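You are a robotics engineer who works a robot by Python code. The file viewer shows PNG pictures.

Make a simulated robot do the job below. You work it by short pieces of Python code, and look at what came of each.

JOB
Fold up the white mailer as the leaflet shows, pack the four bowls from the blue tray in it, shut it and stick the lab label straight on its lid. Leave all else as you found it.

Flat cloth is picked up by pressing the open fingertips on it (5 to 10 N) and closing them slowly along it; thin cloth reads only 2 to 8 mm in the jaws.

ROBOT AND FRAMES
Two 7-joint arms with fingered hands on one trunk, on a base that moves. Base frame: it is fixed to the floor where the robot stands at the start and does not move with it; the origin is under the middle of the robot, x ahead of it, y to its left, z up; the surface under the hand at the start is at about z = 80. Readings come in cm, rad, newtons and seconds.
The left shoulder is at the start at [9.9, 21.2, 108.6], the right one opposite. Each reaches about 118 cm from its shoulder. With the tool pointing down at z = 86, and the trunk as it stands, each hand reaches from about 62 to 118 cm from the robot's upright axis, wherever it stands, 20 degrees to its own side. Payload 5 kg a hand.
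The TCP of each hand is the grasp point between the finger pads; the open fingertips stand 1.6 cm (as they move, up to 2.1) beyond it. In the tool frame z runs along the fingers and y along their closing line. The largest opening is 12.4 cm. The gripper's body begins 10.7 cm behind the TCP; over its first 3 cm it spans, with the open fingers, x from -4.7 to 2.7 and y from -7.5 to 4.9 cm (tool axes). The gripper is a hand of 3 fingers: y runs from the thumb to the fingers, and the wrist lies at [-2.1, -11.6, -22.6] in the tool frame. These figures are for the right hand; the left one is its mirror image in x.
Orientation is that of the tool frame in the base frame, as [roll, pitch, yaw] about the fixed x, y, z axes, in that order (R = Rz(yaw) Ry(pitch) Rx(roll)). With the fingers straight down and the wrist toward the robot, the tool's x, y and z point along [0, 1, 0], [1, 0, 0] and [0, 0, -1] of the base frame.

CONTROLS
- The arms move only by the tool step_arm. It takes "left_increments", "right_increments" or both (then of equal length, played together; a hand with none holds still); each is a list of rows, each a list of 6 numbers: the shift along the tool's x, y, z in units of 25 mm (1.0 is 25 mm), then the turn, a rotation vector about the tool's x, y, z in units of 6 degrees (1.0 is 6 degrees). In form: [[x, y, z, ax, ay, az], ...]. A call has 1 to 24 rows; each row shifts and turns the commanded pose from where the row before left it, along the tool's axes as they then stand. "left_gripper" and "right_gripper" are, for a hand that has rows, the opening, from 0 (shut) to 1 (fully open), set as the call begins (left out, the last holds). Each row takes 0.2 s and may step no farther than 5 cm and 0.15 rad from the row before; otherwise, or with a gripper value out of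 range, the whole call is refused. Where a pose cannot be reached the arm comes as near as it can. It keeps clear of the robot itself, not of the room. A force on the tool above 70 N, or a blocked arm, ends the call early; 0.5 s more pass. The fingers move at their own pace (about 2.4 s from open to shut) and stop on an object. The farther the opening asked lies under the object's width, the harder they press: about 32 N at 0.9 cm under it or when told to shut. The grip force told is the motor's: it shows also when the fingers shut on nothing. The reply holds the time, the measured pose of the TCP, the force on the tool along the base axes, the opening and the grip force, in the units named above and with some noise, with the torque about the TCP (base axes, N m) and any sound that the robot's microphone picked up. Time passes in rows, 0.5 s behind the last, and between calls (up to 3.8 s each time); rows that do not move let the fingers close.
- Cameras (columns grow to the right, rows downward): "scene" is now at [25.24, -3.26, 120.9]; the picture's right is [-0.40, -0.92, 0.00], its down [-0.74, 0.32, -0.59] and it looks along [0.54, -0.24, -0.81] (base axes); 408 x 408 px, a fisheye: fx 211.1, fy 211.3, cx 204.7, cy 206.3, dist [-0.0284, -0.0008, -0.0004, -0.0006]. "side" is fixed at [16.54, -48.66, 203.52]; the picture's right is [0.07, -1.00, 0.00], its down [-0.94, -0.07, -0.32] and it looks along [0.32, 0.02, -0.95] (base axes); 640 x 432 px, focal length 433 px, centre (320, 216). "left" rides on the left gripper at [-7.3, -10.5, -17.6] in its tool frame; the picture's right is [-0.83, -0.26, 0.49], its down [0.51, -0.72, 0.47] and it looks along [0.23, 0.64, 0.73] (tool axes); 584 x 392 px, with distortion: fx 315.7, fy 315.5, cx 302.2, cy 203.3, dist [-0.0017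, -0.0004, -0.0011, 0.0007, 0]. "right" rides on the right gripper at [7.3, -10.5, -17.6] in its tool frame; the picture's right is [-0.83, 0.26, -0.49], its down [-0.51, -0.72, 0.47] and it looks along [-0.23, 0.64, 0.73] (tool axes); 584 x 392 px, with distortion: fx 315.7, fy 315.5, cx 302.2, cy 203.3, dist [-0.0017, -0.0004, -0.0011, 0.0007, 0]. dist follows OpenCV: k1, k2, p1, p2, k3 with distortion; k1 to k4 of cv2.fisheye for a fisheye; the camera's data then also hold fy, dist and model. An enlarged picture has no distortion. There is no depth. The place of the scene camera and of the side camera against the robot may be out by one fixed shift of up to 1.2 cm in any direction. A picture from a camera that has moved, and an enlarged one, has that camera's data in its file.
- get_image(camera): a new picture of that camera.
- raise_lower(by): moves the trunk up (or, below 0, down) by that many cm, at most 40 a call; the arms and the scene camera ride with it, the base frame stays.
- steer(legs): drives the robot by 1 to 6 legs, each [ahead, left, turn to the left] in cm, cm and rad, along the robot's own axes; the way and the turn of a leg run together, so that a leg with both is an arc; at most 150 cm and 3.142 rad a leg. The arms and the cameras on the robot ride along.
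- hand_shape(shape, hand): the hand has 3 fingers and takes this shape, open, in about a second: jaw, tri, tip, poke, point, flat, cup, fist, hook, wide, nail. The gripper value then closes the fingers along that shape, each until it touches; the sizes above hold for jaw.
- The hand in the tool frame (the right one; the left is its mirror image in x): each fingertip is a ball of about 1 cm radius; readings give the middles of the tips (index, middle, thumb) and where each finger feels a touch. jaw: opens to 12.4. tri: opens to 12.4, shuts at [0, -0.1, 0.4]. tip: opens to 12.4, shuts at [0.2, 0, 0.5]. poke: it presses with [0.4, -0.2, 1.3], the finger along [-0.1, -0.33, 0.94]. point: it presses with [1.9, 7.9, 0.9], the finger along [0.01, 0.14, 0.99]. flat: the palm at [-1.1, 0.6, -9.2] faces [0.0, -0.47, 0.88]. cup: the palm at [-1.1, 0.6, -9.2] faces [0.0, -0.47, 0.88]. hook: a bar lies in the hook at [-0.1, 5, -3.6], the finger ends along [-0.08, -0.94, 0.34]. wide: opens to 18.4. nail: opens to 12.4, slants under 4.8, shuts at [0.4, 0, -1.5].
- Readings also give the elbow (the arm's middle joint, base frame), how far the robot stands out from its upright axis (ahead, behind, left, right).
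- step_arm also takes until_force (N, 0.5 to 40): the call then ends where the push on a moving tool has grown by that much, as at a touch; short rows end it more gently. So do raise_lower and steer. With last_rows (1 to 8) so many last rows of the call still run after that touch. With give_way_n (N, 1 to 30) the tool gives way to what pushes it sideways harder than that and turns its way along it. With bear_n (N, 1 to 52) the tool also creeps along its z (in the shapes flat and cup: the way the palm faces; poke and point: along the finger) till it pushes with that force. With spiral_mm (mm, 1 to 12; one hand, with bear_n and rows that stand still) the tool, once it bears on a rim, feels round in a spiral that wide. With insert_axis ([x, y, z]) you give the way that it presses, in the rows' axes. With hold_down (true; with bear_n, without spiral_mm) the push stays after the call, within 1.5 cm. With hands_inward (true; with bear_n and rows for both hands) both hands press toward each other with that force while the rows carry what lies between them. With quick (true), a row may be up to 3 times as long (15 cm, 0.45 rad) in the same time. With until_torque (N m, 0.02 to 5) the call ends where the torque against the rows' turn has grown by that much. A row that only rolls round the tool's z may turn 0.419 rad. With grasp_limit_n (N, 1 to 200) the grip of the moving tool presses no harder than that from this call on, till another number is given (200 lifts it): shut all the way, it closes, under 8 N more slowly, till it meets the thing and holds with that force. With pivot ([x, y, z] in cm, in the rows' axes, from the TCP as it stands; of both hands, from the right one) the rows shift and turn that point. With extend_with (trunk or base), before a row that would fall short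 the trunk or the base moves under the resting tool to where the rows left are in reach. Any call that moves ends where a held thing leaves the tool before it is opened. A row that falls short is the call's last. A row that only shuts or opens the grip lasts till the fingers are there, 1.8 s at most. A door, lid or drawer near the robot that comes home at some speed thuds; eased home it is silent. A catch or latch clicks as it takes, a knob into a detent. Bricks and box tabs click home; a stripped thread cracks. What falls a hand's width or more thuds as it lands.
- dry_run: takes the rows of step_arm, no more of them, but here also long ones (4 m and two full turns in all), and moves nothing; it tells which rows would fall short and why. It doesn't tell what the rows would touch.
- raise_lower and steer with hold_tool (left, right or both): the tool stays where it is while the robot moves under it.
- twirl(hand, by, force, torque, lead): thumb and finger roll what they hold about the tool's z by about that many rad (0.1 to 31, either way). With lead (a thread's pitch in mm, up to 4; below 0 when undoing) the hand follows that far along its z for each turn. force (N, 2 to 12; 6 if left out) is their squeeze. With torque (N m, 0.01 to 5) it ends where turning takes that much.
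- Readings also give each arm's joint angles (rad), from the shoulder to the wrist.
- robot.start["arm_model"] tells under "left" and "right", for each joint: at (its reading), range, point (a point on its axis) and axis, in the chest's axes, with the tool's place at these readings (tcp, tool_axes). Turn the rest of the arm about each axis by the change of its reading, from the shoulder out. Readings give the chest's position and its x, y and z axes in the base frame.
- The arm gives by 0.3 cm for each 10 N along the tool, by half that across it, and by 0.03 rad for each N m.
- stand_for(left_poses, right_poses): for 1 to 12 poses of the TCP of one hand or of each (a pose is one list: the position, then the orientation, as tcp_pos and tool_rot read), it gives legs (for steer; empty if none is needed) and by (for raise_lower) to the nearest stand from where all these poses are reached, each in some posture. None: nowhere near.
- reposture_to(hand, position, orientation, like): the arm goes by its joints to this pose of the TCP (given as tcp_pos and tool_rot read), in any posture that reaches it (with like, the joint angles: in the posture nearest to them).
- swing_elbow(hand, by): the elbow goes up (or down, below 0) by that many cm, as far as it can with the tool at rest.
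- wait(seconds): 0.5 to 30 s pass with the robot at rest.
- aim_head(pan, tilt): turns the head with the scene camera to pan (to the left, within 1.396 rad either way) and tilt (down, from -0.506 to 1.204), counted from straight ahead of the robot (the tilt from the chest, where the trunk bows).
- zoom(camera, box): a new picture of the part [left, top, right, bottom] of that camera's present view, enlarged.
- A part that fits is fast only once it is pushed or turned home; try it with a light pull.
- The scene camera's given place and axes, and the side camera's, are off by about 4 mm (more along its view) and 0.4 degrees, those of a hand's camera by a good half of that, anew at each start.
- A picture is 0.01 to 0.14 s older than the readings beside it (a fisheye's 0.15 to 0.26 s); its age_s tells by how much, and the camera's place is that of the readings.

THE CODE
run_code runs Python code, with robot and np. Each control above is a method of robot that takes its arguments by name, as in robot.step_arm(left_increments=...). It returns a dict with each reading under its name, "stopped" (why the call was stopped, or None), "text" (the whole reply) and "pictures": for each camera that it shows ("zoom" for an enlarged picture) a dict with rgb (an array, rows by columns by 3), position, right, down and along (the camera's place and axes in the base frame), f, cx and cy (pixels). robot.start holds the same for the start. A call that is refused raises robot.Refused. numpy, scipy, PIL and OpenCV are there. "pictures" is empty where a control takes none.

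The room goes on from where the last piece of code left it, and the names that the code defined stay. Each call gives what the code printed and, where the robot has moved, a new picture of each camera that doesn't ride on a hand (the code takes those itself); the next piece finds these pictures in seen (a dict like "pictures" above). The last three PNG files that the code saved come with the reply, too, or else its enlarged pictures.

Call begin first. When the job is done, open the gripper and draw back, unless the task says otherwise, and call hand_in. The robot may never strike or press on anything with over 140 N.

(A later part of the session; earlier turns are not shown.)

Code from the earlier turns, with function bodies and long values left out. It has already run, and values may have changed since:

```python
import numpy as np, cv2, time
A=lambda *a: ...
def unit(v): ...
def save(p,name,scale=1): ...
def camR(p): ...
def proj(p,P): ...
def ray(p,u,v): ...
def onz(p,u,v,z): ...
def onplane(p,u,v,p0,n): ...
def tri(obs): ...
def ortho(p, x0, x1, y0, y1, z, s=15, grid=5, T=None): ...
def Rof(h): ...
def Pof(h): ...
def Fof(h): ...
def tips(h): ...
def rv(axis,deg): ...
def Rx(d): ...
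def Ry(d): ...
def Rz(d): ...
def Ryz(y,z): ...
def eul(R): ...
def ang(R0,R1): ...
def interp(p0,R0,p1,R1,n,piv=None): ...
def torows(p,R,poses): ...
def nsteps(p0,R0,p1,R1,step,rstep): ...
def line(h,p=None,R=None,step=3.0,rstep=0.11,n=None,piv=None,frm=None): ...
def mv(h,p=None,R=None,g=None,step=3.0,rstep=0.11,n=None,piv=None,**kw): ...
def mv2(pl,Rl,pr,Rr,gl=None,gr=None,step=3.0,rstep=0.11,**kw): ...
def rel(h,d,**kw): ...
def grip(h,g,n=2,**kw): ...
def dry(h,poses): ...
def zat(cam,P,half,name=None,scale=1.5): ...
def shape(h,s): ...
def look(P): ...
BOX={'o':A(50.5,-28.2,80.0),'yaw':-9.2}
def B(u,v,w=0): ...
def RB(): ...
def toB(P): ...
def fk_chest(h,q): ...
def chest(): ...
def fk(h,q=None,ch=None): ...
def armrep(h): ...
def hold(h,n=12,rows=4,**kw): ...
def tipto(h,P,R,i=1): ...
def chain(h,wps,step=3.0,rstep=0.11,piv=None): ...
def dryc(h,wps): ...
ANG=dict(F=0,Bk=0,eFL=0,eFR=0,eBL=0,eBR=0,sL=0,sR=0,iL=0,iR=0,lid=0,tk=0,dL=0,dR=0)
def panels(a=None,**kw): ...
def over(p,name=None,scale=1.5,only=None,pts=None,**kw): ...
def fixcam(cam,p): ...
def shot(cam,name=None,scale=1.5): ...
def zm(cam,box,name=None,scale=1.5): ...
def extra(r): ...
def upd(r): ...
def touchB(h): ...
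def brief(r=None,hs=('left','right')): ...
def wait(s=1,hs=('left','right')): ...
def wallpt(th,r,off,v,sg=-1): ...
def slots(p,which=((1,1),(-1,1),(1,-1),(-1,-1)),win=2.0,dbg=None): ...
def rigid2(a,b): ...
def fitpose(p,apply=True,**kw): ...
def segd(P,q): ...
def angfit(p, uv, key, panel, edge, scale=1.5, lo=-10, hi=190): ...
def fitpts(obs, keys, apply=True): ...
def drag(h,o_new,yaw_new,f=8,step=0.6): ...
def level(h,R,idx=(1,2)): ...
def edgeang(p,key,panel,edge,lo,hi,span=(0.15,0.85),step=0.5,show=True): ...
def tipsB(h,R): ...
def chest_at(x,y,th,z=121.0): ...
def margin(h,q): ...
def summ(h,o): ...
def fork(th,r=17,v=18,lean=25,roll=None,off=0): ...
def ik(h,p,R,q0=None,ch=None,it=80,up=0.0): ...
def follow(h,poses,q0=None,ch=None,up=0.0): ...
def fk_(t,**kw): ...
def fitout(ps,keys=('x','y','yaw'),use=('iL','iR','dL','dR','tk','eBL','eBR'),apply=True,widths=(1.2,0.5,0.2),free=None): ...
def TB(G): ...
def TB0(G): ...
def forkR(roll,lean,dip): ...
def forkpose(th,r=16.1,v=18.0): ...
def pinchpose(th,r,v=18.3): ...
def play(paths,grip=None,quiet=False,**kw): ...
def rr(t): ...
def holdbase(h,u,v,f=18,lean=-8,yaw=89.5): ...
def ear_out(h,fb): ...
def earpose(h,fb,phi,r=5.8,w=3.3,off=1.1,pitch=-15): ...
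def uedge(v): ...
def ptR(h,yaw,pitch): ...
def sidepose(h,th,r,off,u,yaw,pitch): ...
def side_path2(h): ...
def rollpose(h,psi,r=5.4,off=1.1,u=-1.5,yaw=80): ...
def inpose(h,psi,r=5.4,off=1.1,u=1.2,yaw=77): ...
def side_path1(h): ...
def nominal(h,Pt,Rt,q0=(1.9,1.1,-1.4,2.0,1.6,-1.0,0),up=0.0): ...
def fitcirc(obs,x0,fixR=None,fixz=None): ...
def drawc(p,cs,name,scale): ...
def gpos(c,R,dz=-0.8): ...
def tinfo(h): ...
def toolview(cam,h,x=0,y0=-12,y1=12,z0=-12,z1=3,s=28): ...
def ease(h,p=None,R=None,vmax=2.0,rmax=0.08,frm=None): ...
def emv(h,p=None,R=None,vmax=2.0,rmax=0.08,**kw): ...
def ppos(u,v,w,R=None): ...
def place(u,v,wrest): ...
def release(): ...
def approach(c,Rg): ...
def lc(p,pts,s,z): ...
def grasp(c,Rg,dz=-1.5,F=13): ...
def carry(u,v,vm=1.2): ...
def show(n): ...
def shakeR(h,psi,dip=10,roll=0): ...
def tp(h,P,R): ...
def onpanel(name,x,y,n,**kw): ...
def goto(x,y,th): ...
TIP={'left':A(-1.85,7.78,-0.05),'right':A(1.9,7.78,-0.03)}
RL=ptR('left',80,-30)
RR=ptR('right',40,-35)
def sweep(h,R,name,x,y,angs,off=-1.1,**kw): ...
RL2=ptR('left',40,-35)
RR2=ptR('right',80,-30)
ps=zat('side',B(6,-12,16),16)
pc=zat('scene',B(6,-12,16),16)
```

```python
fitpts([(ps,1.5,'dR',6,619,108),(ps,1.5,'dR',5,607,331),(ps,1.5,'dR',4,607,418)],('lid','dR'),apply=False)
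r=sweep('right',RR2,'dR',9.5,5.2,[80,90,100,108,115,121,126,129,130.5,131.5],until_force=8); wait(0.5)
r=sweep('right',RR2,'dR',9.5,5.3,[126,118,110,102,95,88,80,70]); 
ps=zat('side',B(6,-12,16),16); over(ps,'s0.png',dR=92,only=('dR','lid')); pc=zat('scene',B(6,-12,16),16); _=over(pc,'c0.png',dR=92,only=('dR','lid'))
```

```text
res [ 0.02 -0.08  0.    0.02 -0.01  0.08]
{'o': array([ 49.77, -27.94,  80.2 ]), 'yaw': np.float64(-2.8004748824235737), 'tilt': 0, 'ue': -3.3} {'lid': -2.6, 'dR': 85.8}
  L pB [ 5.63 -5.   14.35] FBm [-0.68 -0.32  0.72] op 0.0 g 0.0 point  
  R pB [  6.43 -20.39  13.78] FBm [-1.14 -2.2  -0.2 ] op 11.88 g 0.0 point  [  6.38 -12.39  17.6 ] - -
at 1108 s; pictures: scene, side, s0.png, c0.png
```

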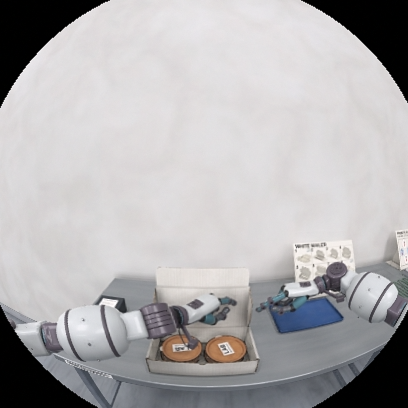

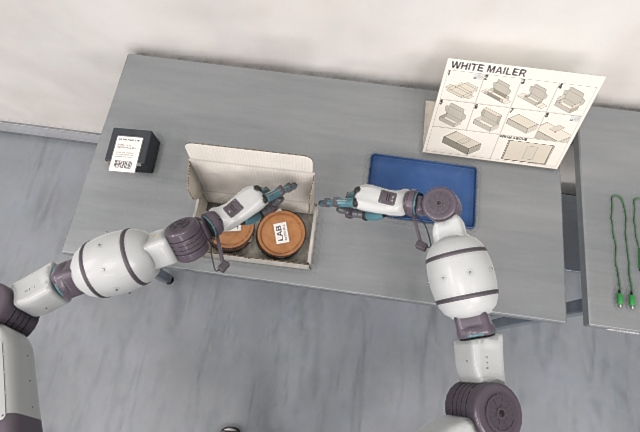

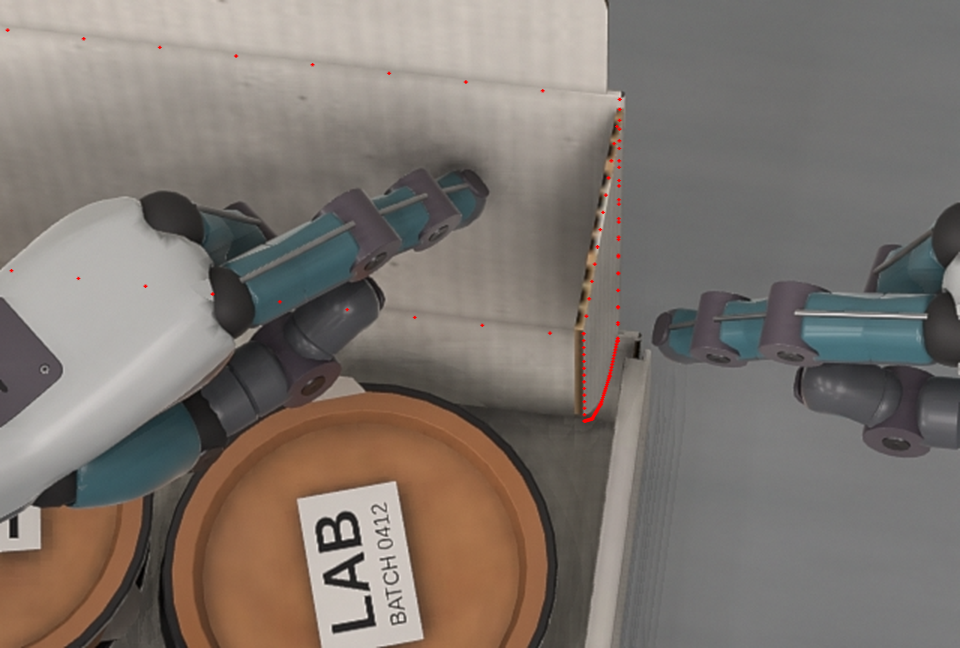

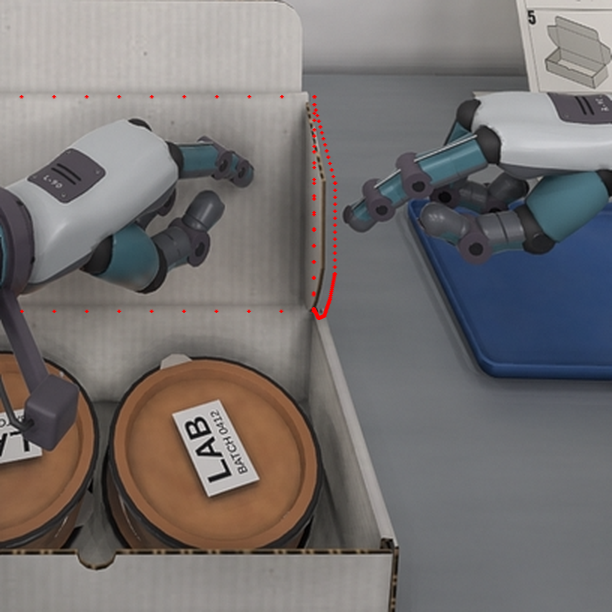

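```python
fitpts([(ps,1.5,'dR',6,619,108),(ps,1.5,'dR',5,580,329),(ps,1.5,'dR',4,580,415)],('lid','dR'))
for nm,R in (('pt40-55',ptR('left',40,-55)),('pt50-58',ptR('left',50,-58)),('sh55 25 -40',shakeR('left',55,25,-40)),('sh50 20 -25',shakeR('left',50,20,-25)),('sh45 25 -50',shakeR('left',45,25,-50))):
    psL=line('left',tp('left',onpanel('lid',0,11.5,2,lid=3),R),R)
    o=follow('left',psL); print(nm,summ('left',o),'z',RB().T@R[:,2],o[-1][0],'elb',o[-1][3][3],'wr',toB(o[-1][3][5]),'cam',toB(psL[-1][0]+R@A(-7.3,-10.5,-17.6)))
RT=ptR('right',85,-3)
psR=chain('right',[(tp('right',B(6,-24,30),RT),RT),(tp('right',B(15,-20,35),RT),RT),(tp('right',B(15,0,35),RT),RT)])+[(tp('right',onpanel('tk',0,5.7,-1.1,tk=t,lid=3),RT),RT) for t in range(-15,110,10)]
o=follow('right',psR); print(summ('right',o),o[-1][0])
```

```text
res [ 0.02 -0.07 -0.02 -0.    0.01  0.1 ]
{'o': array([ 49.77, -27.94,  80.2 ]), 'yaw': np.float64(-2.8004748824235737), 'tilt': 0, 'ue': -3.3} {'lid': -2.5, 'dR': 93.1}
pt40-55 err 0.0/0.00 marg 0.59 j4 elbz 93 wrz 97 z [ 0.63 -0.53 -0.57] [ 1.16  0.79 -0.87  1.9  -0.01 -0.18  0.98] elb [ 8.72 27.29 92.52] wr [-12.42  22.03  16.34] cam [-14.9   11.81  14.38]
pt50-58 err 0.0/0.00 marg 0.62 j4 elbz 96 wrz 95 z [ 0.55 -0.65 -0.53] [ 1.29  0.83 -1.02  1.77  0.22  0.11  0.84] elb [11.06 28.31 96.15] wr [-8.16 25.03 14.8 ] cam [-12.32  15.32  13.09]
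sh55 25 -40 err 0.0/0.00 marg 0.50 j4 elbz 81 wrz 95 z [ 0.52 -0.74 -0.42] [ 0.89  0.52 -0.61  2.01 -0.05 -0.48  1.44] elb [ 2.95 17.79 81.21] wr [-17.86  15.03  14.76] cam [-17.65   5.61  19.84]
sh50 20 -25 err 0.0/0.00 marg 0.45 j4 elbz 77 wrz 96 z [ 0.6  -0.72 -0.34] [ 0.81  0.32 -0.54  2.07 -0.24 -0.71  1.63] elb [ 0.42  9.21 76.57] wr [-20.69   9.09  15.91] cam [-18.02   1.23  22.68]
sh45 25 -50 err 0.0/0.00 marg 0.51 j4 elbz 79 wrz 93 z [ 0.64 -0.64 -0.42] [ 0.83  0.44 -0.57  2.   -0.3  -0.47  1.42] elb [ 1.15 14.44 78.75] wr [-18.61  12.97  13.04] cam [-18.     3.12  17.19]
err 0.0/0.00 marg 0.32 j6 elbz 105 wrz 112 [ 1.91  0.64 -1.15  1.46  1.84 -1.33 -0.72]
at 1108 s; pictures: none, as the robot has not moved
```

```python
RS=ptR('left',35,-52)
r=play({'left':chain('left',[(tp('left',onpanel('lid',-8,11.3,3.5),RL2),RL2),(tp('left',onpanel('lid',0,11.5,1.15,lid=2),RS),RS)]),
        'right':chain('right',[(tp('right',B(5,-24,24),RR2),RR2),(tp('right',B(6,-24,32),RT),RT),(tp('right',B(15,-20,35),RT),RT),(tp('right',B(15,0,35),RT),RT),(tp('right',onpanel('tk',0,5.7,-2.2),RT),RT)])},quiet=True); brief(); armrep('left'); armrep('right')
ps=zat('side',B(6,0,20),24); over(ps,'s0.png',only=('dR','dL','lid','tk')); pc=zat('scene',B(6,0,20),24,'c0.png'); pl=shot('left','l0.png')
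```

```text
L pB [ 5.82  4.17 12.85] FB [-0.29 -0.11 -0.6 ] op 0.0 g 0.0 point  
  R pB [15.75 -7.94 28.85] FB [ 0.6  -0.07 -0.1 ] op 11.88 g 0.1 point  
left q [ 1.19  0.78 -0.91  1.93 -0.05 -0.33  1.03] elbow [ 9.5  26.81 93.35] wrist [37.63 -7.11 97.96] fk err [ 0.17 -0.01  0.07]
right q [ 2.07  0.44 -1.24  0.99  1.94 -1.41 -0.94] elbow [ 25.48 -65.53 120.52] wrist [ 65.41 -49.5  131.04] fk err [0.1  0.05 0.07]
at 1112 s; pictures: scene, side, s0.png, c0.png, l0.png
```

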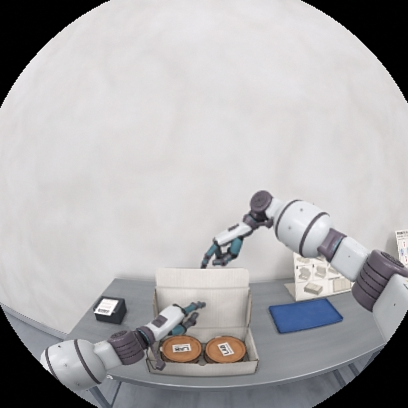

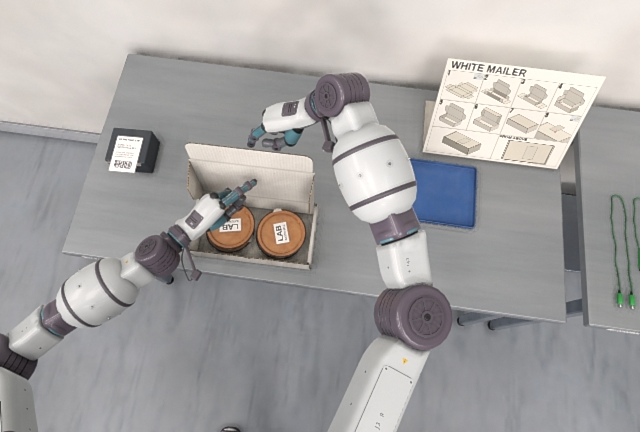

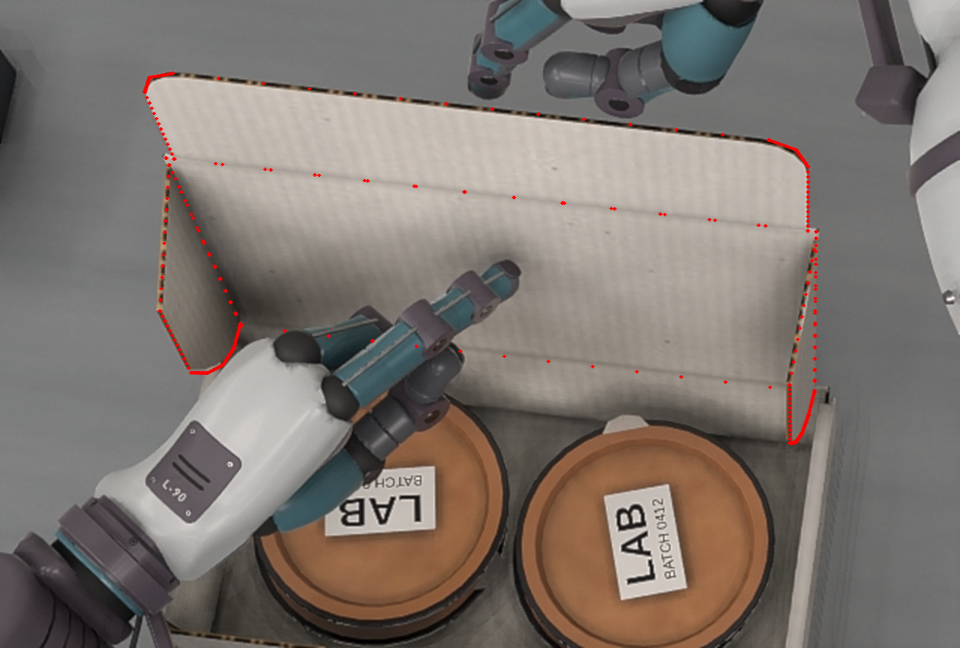

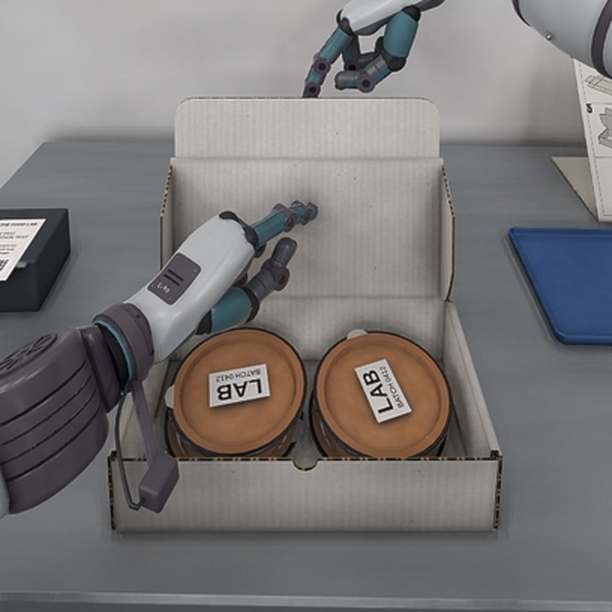

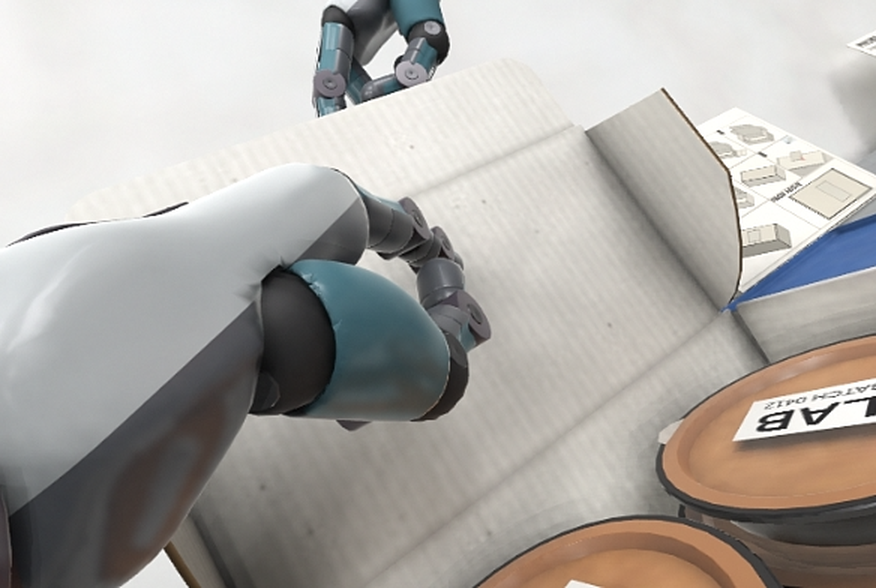

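```python
def tsweep(angs,lid=2,y=5.7,**kw):
    return play({'right':[(tp('right',onpanel('tk',0,y,-1.1,tk=t,lid=lid),RT),RT) for t in angs]},quiet=True,**kw)
for a in (range(-20,15,4),range(16,40,4),range(40,72,4)):
    r=tsweep(a,until_force=12); wait(0.5)
    if r['stopped']: break
ps=zat('side',B(4,0,16),26); over(ps,'s0.png',only=('dR','dL','lid','tk','F','pL','pR'),tk=68,lid=2); pc=zat('scene',B(6,0,20),24,'c0.png'); pl=shot('left','l0.png')
```

```text
L pB [ 5.79  4.11 12.9 ] FBm [-6.49  1.74 -0.44] op 0.0 g 0.0 point  [ 9.83 -0.55 19.16] - -
  R pB [11.75 -8.01 29.41] FBm [ 3.05 -0.27  0.15] op 0.02 g 0.0 point  [ 9.8  -0.05 29.9 ] - -
  L pB [ 5.87  4.07 12.81] FBm [-7.51  1.55 -2.38] op 11.89 g 0.0 point  [ 9.84 -0.43 19.13] - -
  R pB [ 9.27 -7.83 29.03] FBm [ 5.24 -1.56  0.69] op 11.9 g 0.0 point  [ 7.39  0.3  28.93] - -
  L pB [ 5.71  4.16 12.63] FBm [-8.01  1.08 -6.22] op 0.01 g 0.0 point  [ 9.66 -0.5  18.83] - -
  R pB [ 6.77 -7.99 27.35] FBm [ 5.73 -0.96  3.5 ] op 0.01 g 0.1 point  [ 4.94  0.61 27.16] - -
at 1120 s; pictures: scene, side, s0.png, c0.png, l0.png
```

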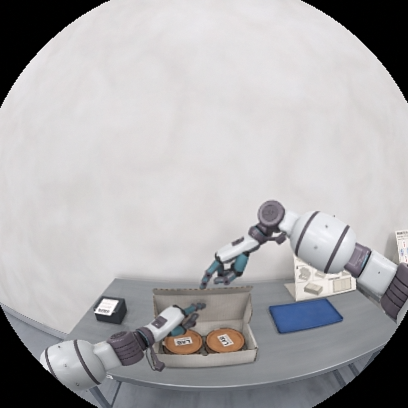

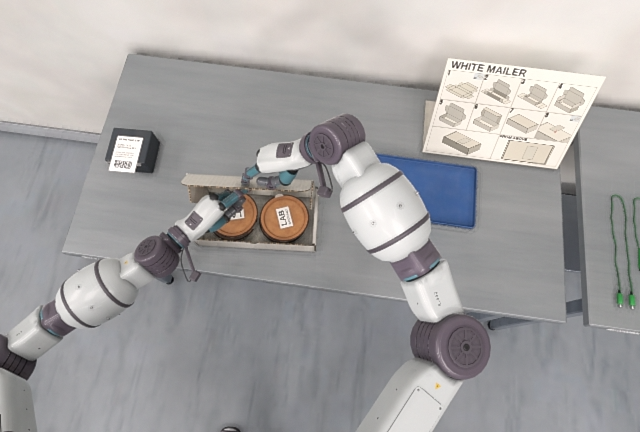

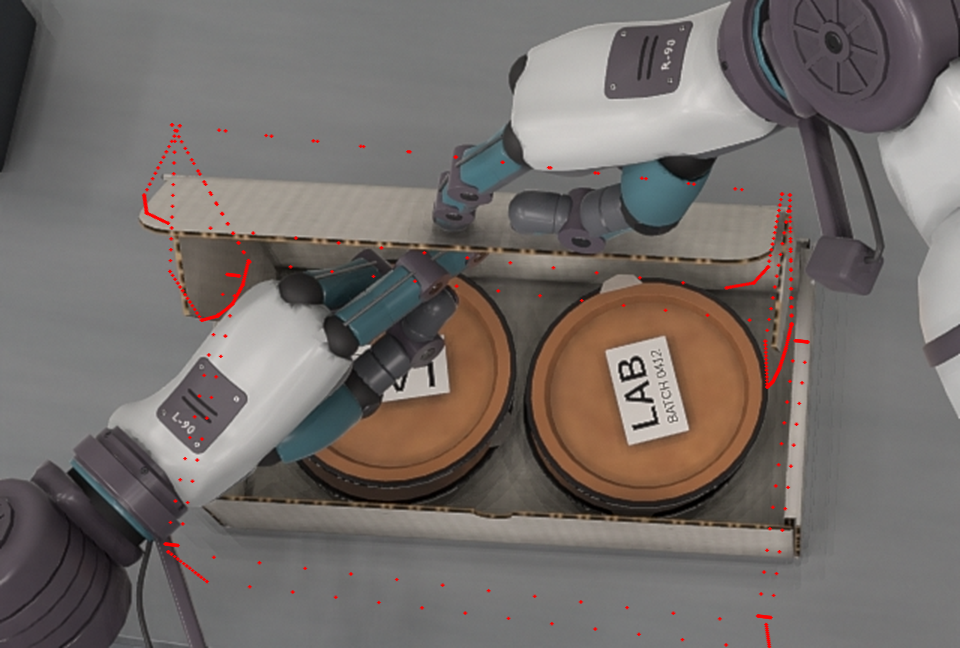

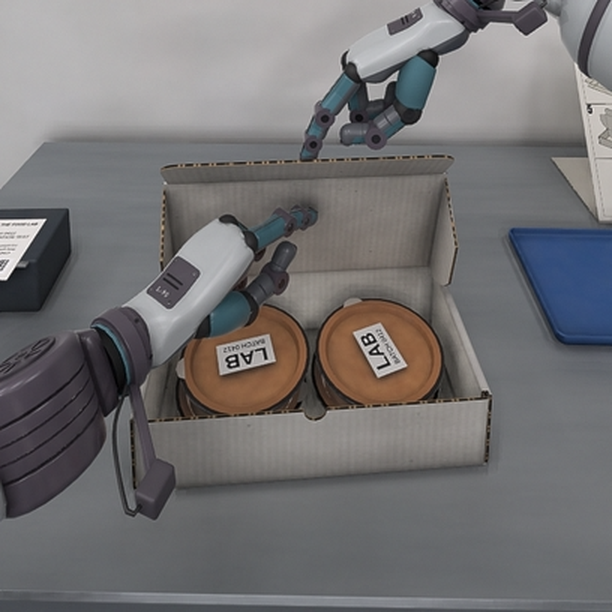

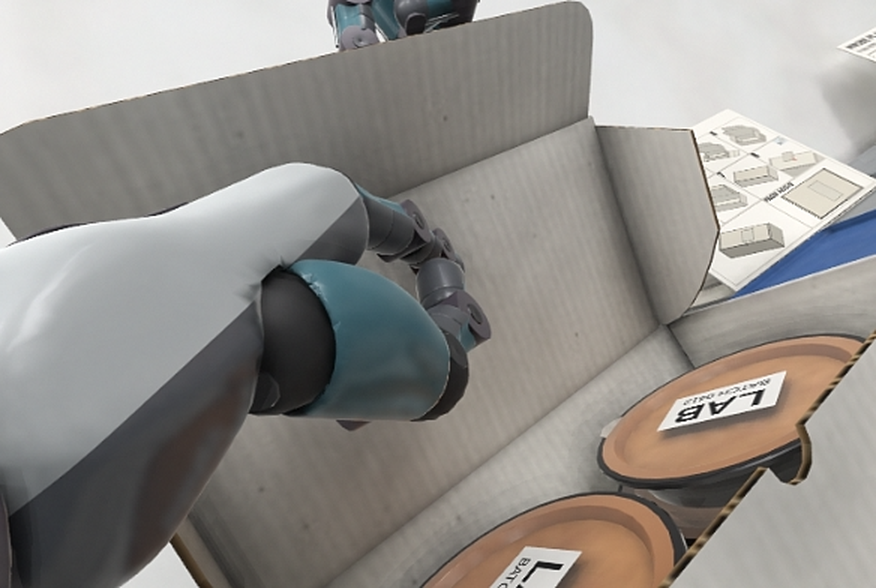

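```python
r=tsweep(range(64,-4,-6)); wait(0.5)
p=toB(Pof('right')+RT@TIP['right']); print(p)
r=play({'right':chain('right',[(tp('right',B(16,0,30),RT),RT),(tp('right',B(20,0,31),RT),RT),(tp('right',B(21,0,36),RT),RT)],step=1.0)},quiet=True); wait(0.5)
r=play({'right':chain('right',[(tp('right',B(16,-22,38),RT),RT)]),'left':chain('left',[(tp('left',B(0,6,22),RS),RS),(tp('left',B(-10,16,24),RS),RS)])},quiet=True)
ps=zat('side',B(8,0,14),28,'s0.png'); pc=zat('scene',B(8,0,14),26,'c0.png'); pl=shot('left','l0.png')
```

```text
L pB [ 5.94  4.23 12.96] FBm [ 0.41 -0.02 -0.09] op 11.86 g 0.0 point  
  R pB [12.68 -7.69 29.02] FBm [ 0.2  -0.14 -0.01] op 11.89 g 0.0 point  
[11.46  0.22 29.46]
  L pB [ 5.94  4.23 12.97] FBm [-0.3  -0.04  0.  ] op 11.86 g 0.2 point  
  R pB [22.43 -7.78 35.43] FBm [-0.23 -0.24  0.02] op 11.89 g 0.1 point
at 1131 s; pictures: scene, side, s0.png, c0.png, l0.png
```

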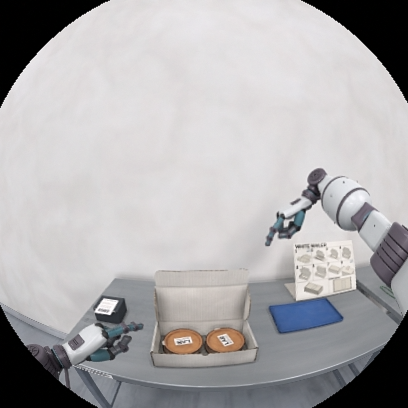

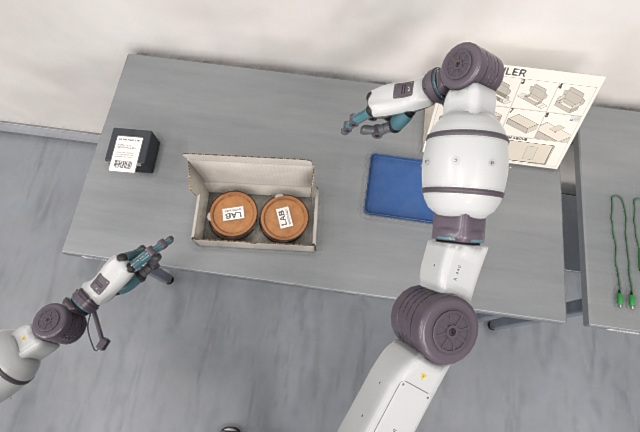

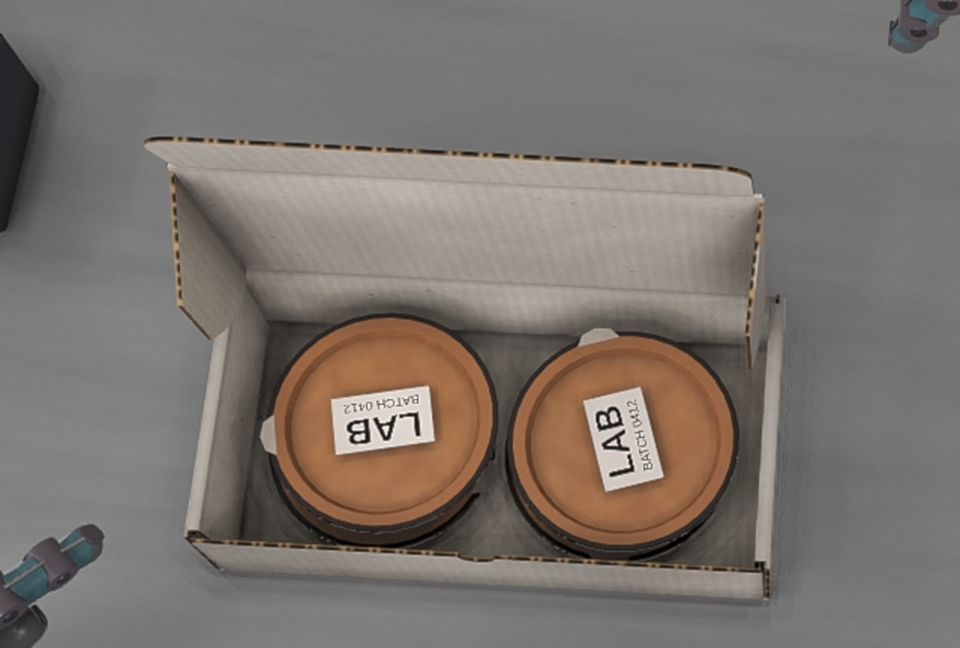

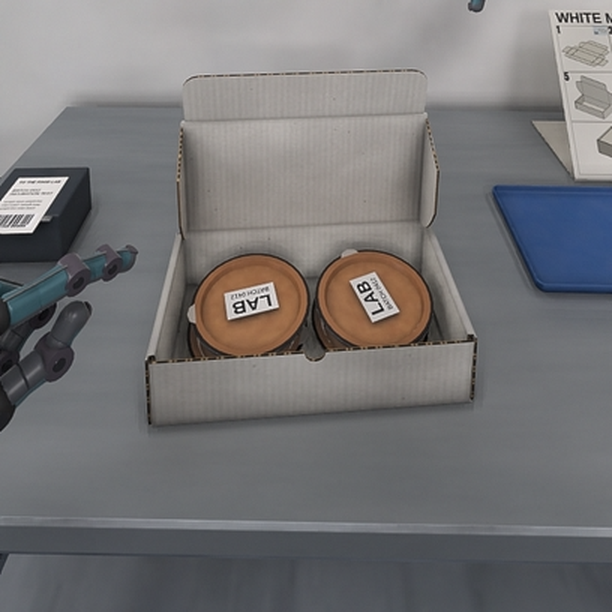

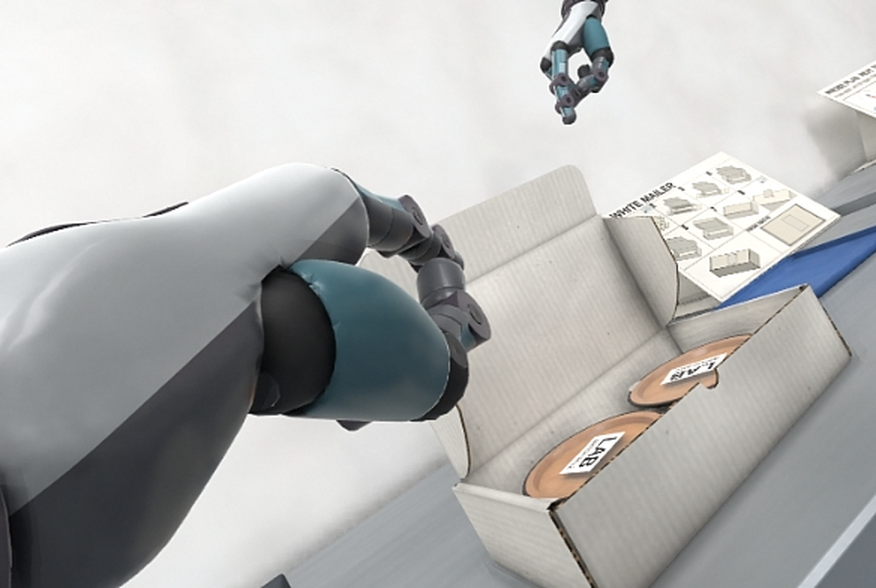

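```python
BOX['o']=A(54.5,-28.5,80.2); BOX['yaw']=1.0; ANG.update(lid=12,tk=15)
obs=[(ps,1.5,'F',2,190,538),(ps,1.5,'F',3,767,571),(ps,1.5,'dL',6,173,174),(ps,1.5,'dL',5,180,304),(ps,1.5,'dL',4,213,338),(ps,1.5,'dR',6,761,203),(ps,1.5,'dR',5,749,339),(ps,1.5,'dR',4,750,367),
(ps,1.5,'tk',(4,5),300,144),(ps,1.5,'tk',(4,5),650,165),(ps,1.5,'lid',(0,1),300,273),(ps,1.5,'lid',(0,1),700,296),(ps,1.5,'lid',(2,3),300,175),(ps,1.5,'lid',(2,3),650,190),(ps,1.5,'base',(1,2),300,323),(ps,1.5,'base',(3,0),300,574),(ps,1.5,'base',(3,0),700,597)]
fitpts(obs,('x','y','yaw','F','Bk','lid','tk','dL','dR'))
over(ps,'s0.png',only=('dR','dL','lid','tk','F','pL','pR','Bk')); over(pl,'l0.png',only=('dR','dL','lid','tk','F','pL','pR','Bk')); print(toB(Pof('left')),toB(Pof('right')))
```

```text
res [ 0.15  0.03 -0.23 -0.02 -0.01 -0.19  0.04  0.11 -0.03  0.17  0.08 -0.06 -0.05 -0.1   0.04  0.21  0.06 -0.06  0.03  0.12 -0.09  0.1   0.01  0.02 -0.  ]
{'o': array([ 54.25, -28.45,  80.2 ]), 'yaw': np.float64(0.9132488347375486), 'tilt': 0, 'ue': -3.3} {'F': 89.1, 'Bk': 87.4, 'lid': 6.0, 'tk': 10.7, 'dL': 95.9, 'dR': 93.2}
[-16.03  21.71  17.53] [ 10.7  -30.49  37.72]
at 1131 s; pictures: s0.png, l0.png
```

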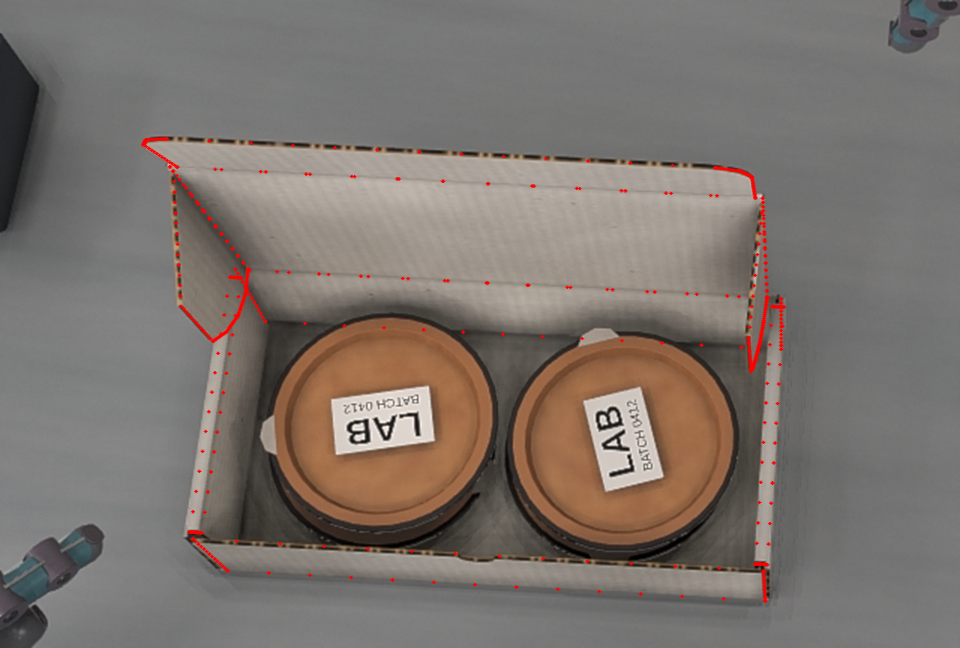

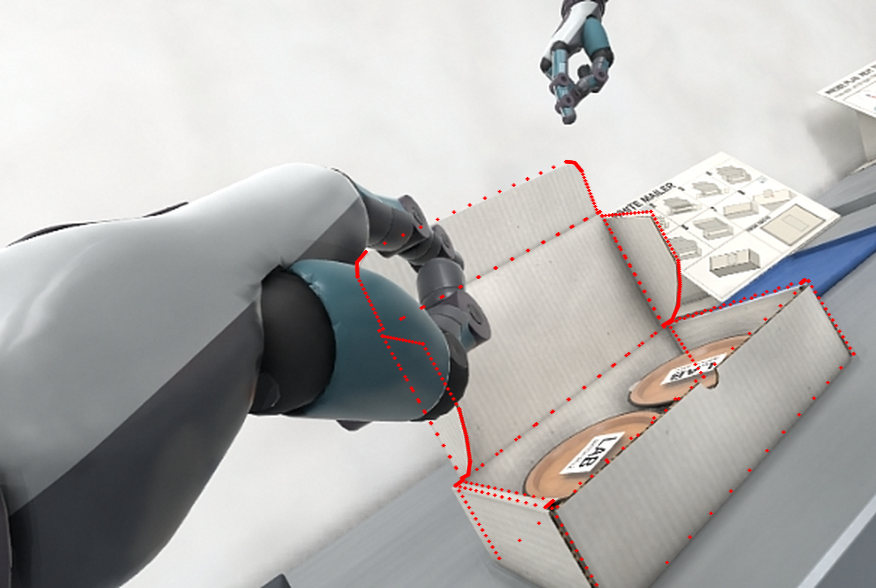

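```python
LID=12
RS=shakeR('left',55,8,-10); RT=ptR('right',85,-3)
wl=[(tp('left',B(-8,8,23),RS),RS),(tp('left',onpanel('lid',0,14.4,4,lid=LID),RS),RS),(tp('left',onpanel('lid',0,14.4,1.1,lid=LID),RS),RS)]
o=follow('left',chain('left',wl)); print(summ('left',o),o[-1][0],'elb',o[-1][3][3],'wr',toB(o[-1][3][5])); print(dryc('left',wl))
wr=[(tp('right',B(10,-10,36),RT),RT),(tp('right',B(10,0,35),RT),RT),(tp('right',onpanel('tk',0,6.0,-2.2),RT),RT)]
print(dryc('right',wr))
r=play({'left':chain('left',wl),'right':chain('right',wr)},quiet=True); brief(); armrep('left'); armrep('right')
ps=zat('side',B(6,0,18),26); over(ps,'s0.png',only=('dR','dL','lid','tk')); pc=zat('scene',B(6,0,20),24,'c0.png'); pl=shot('left','l0.png')
```

```text
err 0.0/0.00 marg 0.12 j4 elbz 73 wrz 97 [ 0.78  0.12 -0.42  2.03 -0.2  -0.69  1.71] elb [-0.8   0.07 74.71] wr [-23.1    8.54  17.69]
every row is in reach
left fingertips at the last pose, as now bent (base frame): [[59.5, -28.6, 102.3], [48.7, -27.1, 98.5], [54.3, -28.3, 102.4]]
every row is in reach
right fingertips at the last pose, as now bent (base frame): [[62.6, -28.3, 110.6], [65.2, -37.5, 117.0], [61.9, -32.5, 113.6]]
  L pB [-1.15 -4.1  18.91] FB [ 0.01  0.9  -0.8 ] op 11.86 g 0.1 point  
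  R pB [ 9.55 -8.05 30.12] FB [-0.3  0.2 -0.8] op 11.89 g 0.0 point  
left q [ 0.83  0.21 -0.5   2.04 -0.26 -0.72  1.87] elbow [ 1.25  4.07 75.85] wrist [ 30.75 -20.33  98.16] fk err [-0.07  0.1  -0.03]
right q [ 2.09  0.44 -1.23  0.99  1.96 -1.47 -0.98] elbow [ 25.52 -65.24 120.72] wrist [ 65.19 -49.12 132.04] fk err [-0.13  0.07 -0.2 ]
at 1136 s; pictures: scene, side, s0.png, c0.png, l0.png
```

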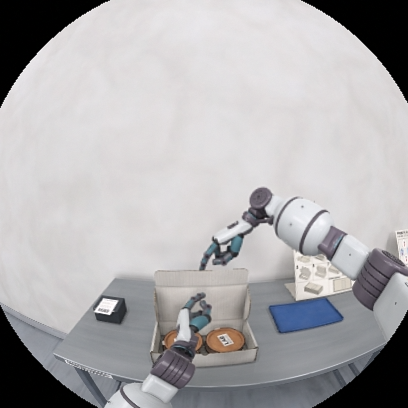

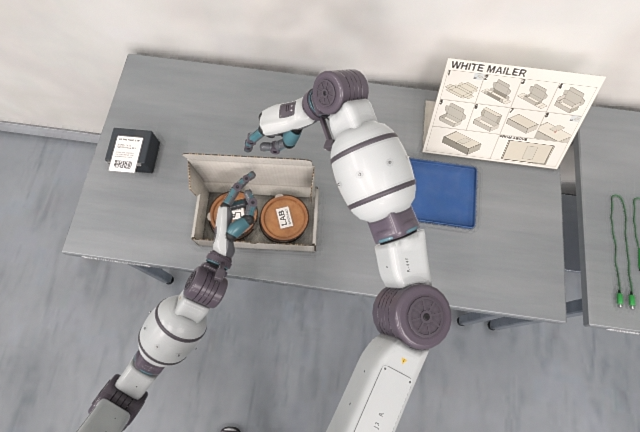

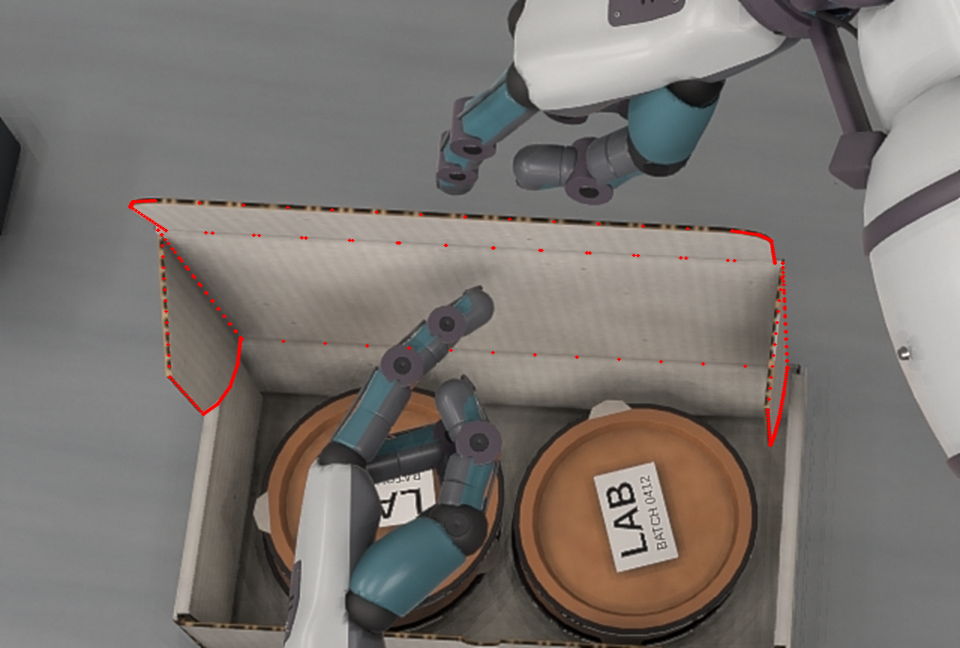

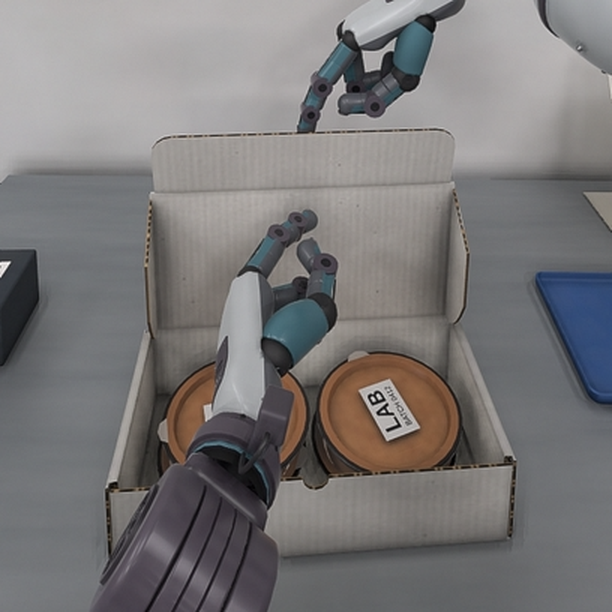

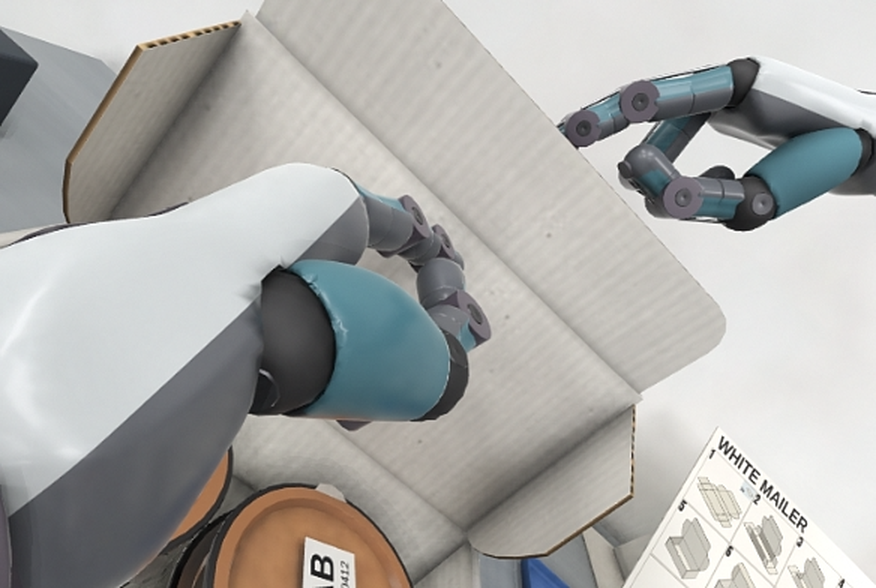

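```python
def tsw(angs,lid,ys,**kw):
    angs=list(angs); ys=np.linspace(*ys,len(angs))
    return play({'right':[(tp('right',onpanel('tk',0,y,-1.1,tk=t,lid=lid),RT),RT) for t,y in zip(angs,ys)]},quiet=True,**kw)
for a,ys in ((range(-16,21,4),(6.1,6.1)),(range(24,44,4),(6.1,5.9)),(range(44,64,4),(5.85,5.6))):
    r=tsw(a,LID,ys,until_force=12); wait(0.5)
    if r['stopped']: break
ps=zat('side',B(4,0,16),26); over(ps,'s0.png',only=('dR','dL','lid','tk','F','pL','pR'),tk=60,lid=LID); pl=shot('left'); _=over(pl,'l0.png',only=('dR','dL','lid','tk'),tk=60,lid=LID)
```

```text
L pB [-1.23 -3.93 18.87] FBm [-3.34  0.69  0.14] op 0.0 g 0.1 point  [ 6.03 -0.33 22.16] - -
  R pB [ 5.22 -7.78 29.27] FBm [ 2.72 -0.57  0.67] op 11.89 g 0.1 point  [ 3.43  0.56 29.21] - -
  L pB [-1.36 -3.94 18.92] FBm [-8.32  0.73 -1.98] op 11.9 g 0.2 point  [ 5.7  -0.56 22.55] - -
  R pB [ 3.63 -7.82 28.26] FBm [ 5.41 -0.07  3.8 ] op 0.0 g 0.2 point  [ 2.02  0.87 28.12] - -
  L pB [-1.27 -4.11 18.76] FBm [-7.   -2.19 -2.58] op 0.02 g 0.0 point  [ 6.14 -0.39 22.05] - -
  R pB [ 2.4  -7.81 26.58] FBm [3.6  1.92 5.05] op 0.0 g 0.0 point  [ 0.53  0.84 26.3 ] - -
at 1143 s; pictures: scene, side, s0.png, l0.png
```

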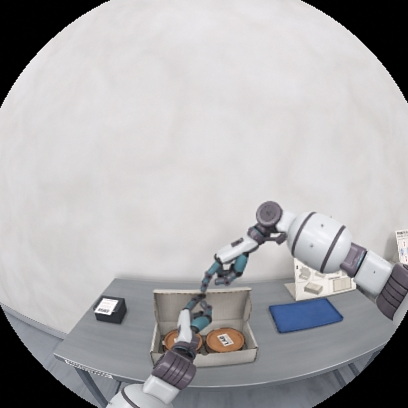

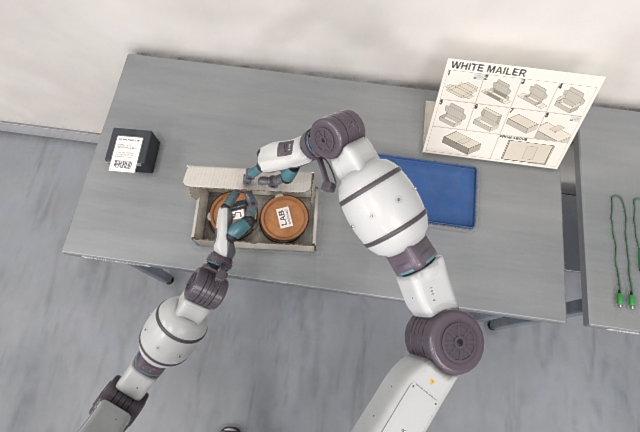

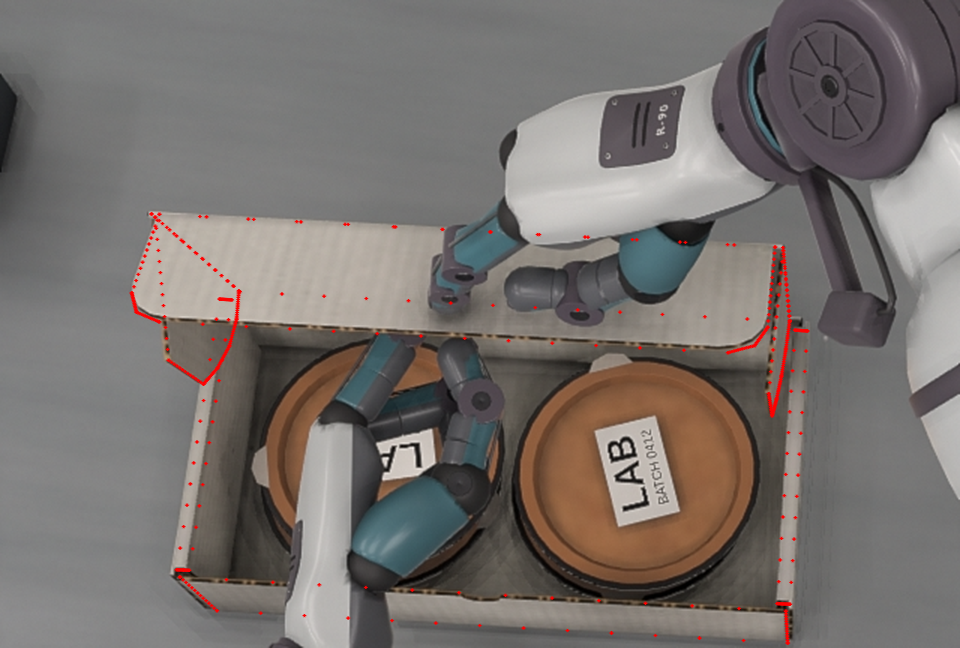

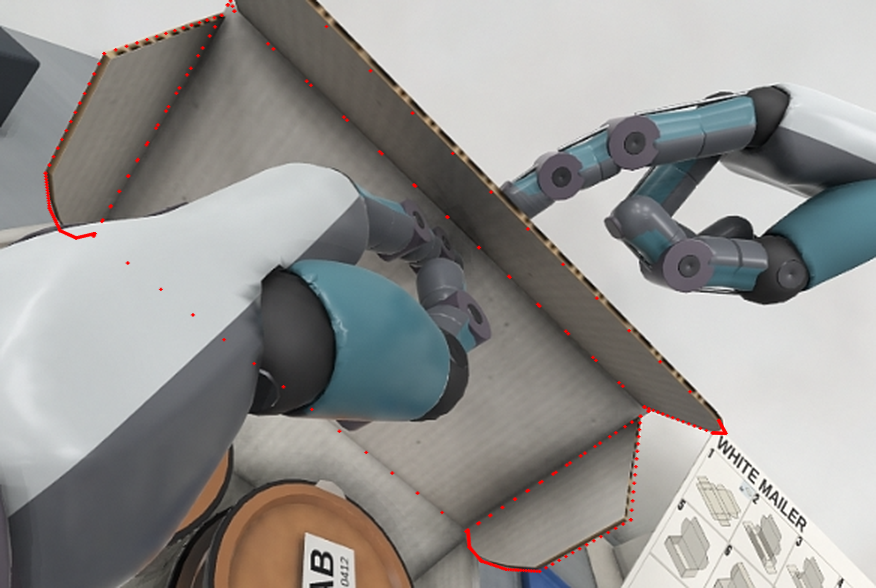

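```python
def both(angs,ss,ys,ns=(1.1,1.1)):
    angs=list(angs); n=len(angs)
    return play({'right':[(tp('right',onpanel('tk',0,y,-1.1,tk=t,lid=LID),RT),RT) for t,y in zip(angs,np.linspace(*ys,n))],
                 'left':[(tp('left',onpanel('lid',0,s,m,lid=LID),RS),RS) for s,m in zip(np.linspace(*ss,n),np.linspace(*ns,n))]},quiet=True,until_force=12)
for a,ss,ys,ns in ((range(62,78,2),(14.1,12.3),(5.6,5.5),(1.1,1.1)),(range(78,92,2),(12.0,10.4),(5.5,5.45),(1.1,1.2)),(range(92,106,2),(10.2,9.2),(5.45,5.4),(1.2,1.5))):
    r=both(a,ss,ys,ns); wait(0.5)
    if r['stopped']: break
ps=zat('side',B(4,0,16),26); over(ps,'s0.png',only=('dR','dL','lid','tk','F','pL','pR'),tk=104,lid=LID); pl=shot('left'); _=over(pl,'l0.png',only=('dR','dL','lid','tk'),tk=104,lid=LID)
```

```text
L pB [-0.42 -3.72 16.82] FBm [-5.09  0.24  1.42] op 11.87 g 0.1 point  [ 6.88  0.14 19.67] - -
  R pB [ 1.83 -7.92 25.06] FBm [1.21 0.46 4.72] op 11.91 g 0.0 point  [ 0.2   0.22 24.67] - -
  L pB [-0.35 -3.93 14.56] FBm [-0.72  0.71 -0.12] op 11.87 g 0.0 point  [ 7.06 -0.18 17.76] - -
  R pB [ 1.63 -7.95 23.64] FBm [-0.53 -1.25  5.09] op 0.0 g 0.1 point  [ 0.5   0.08 23.14] - -
  L pB [-0.28 -4.02 13.35] FBm [-0.12 -0.36  0.03] op 11.87 g 0.1 point  
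  R pB [ 1.89 -8.1  22.33] FBm [-1.42 -0.02  4.51] op 11.89 g 0.1 point  [ 1.32  0.51 22.14] - -
at 1151 s; pictures: scene, side, s0.png, l0.png
```

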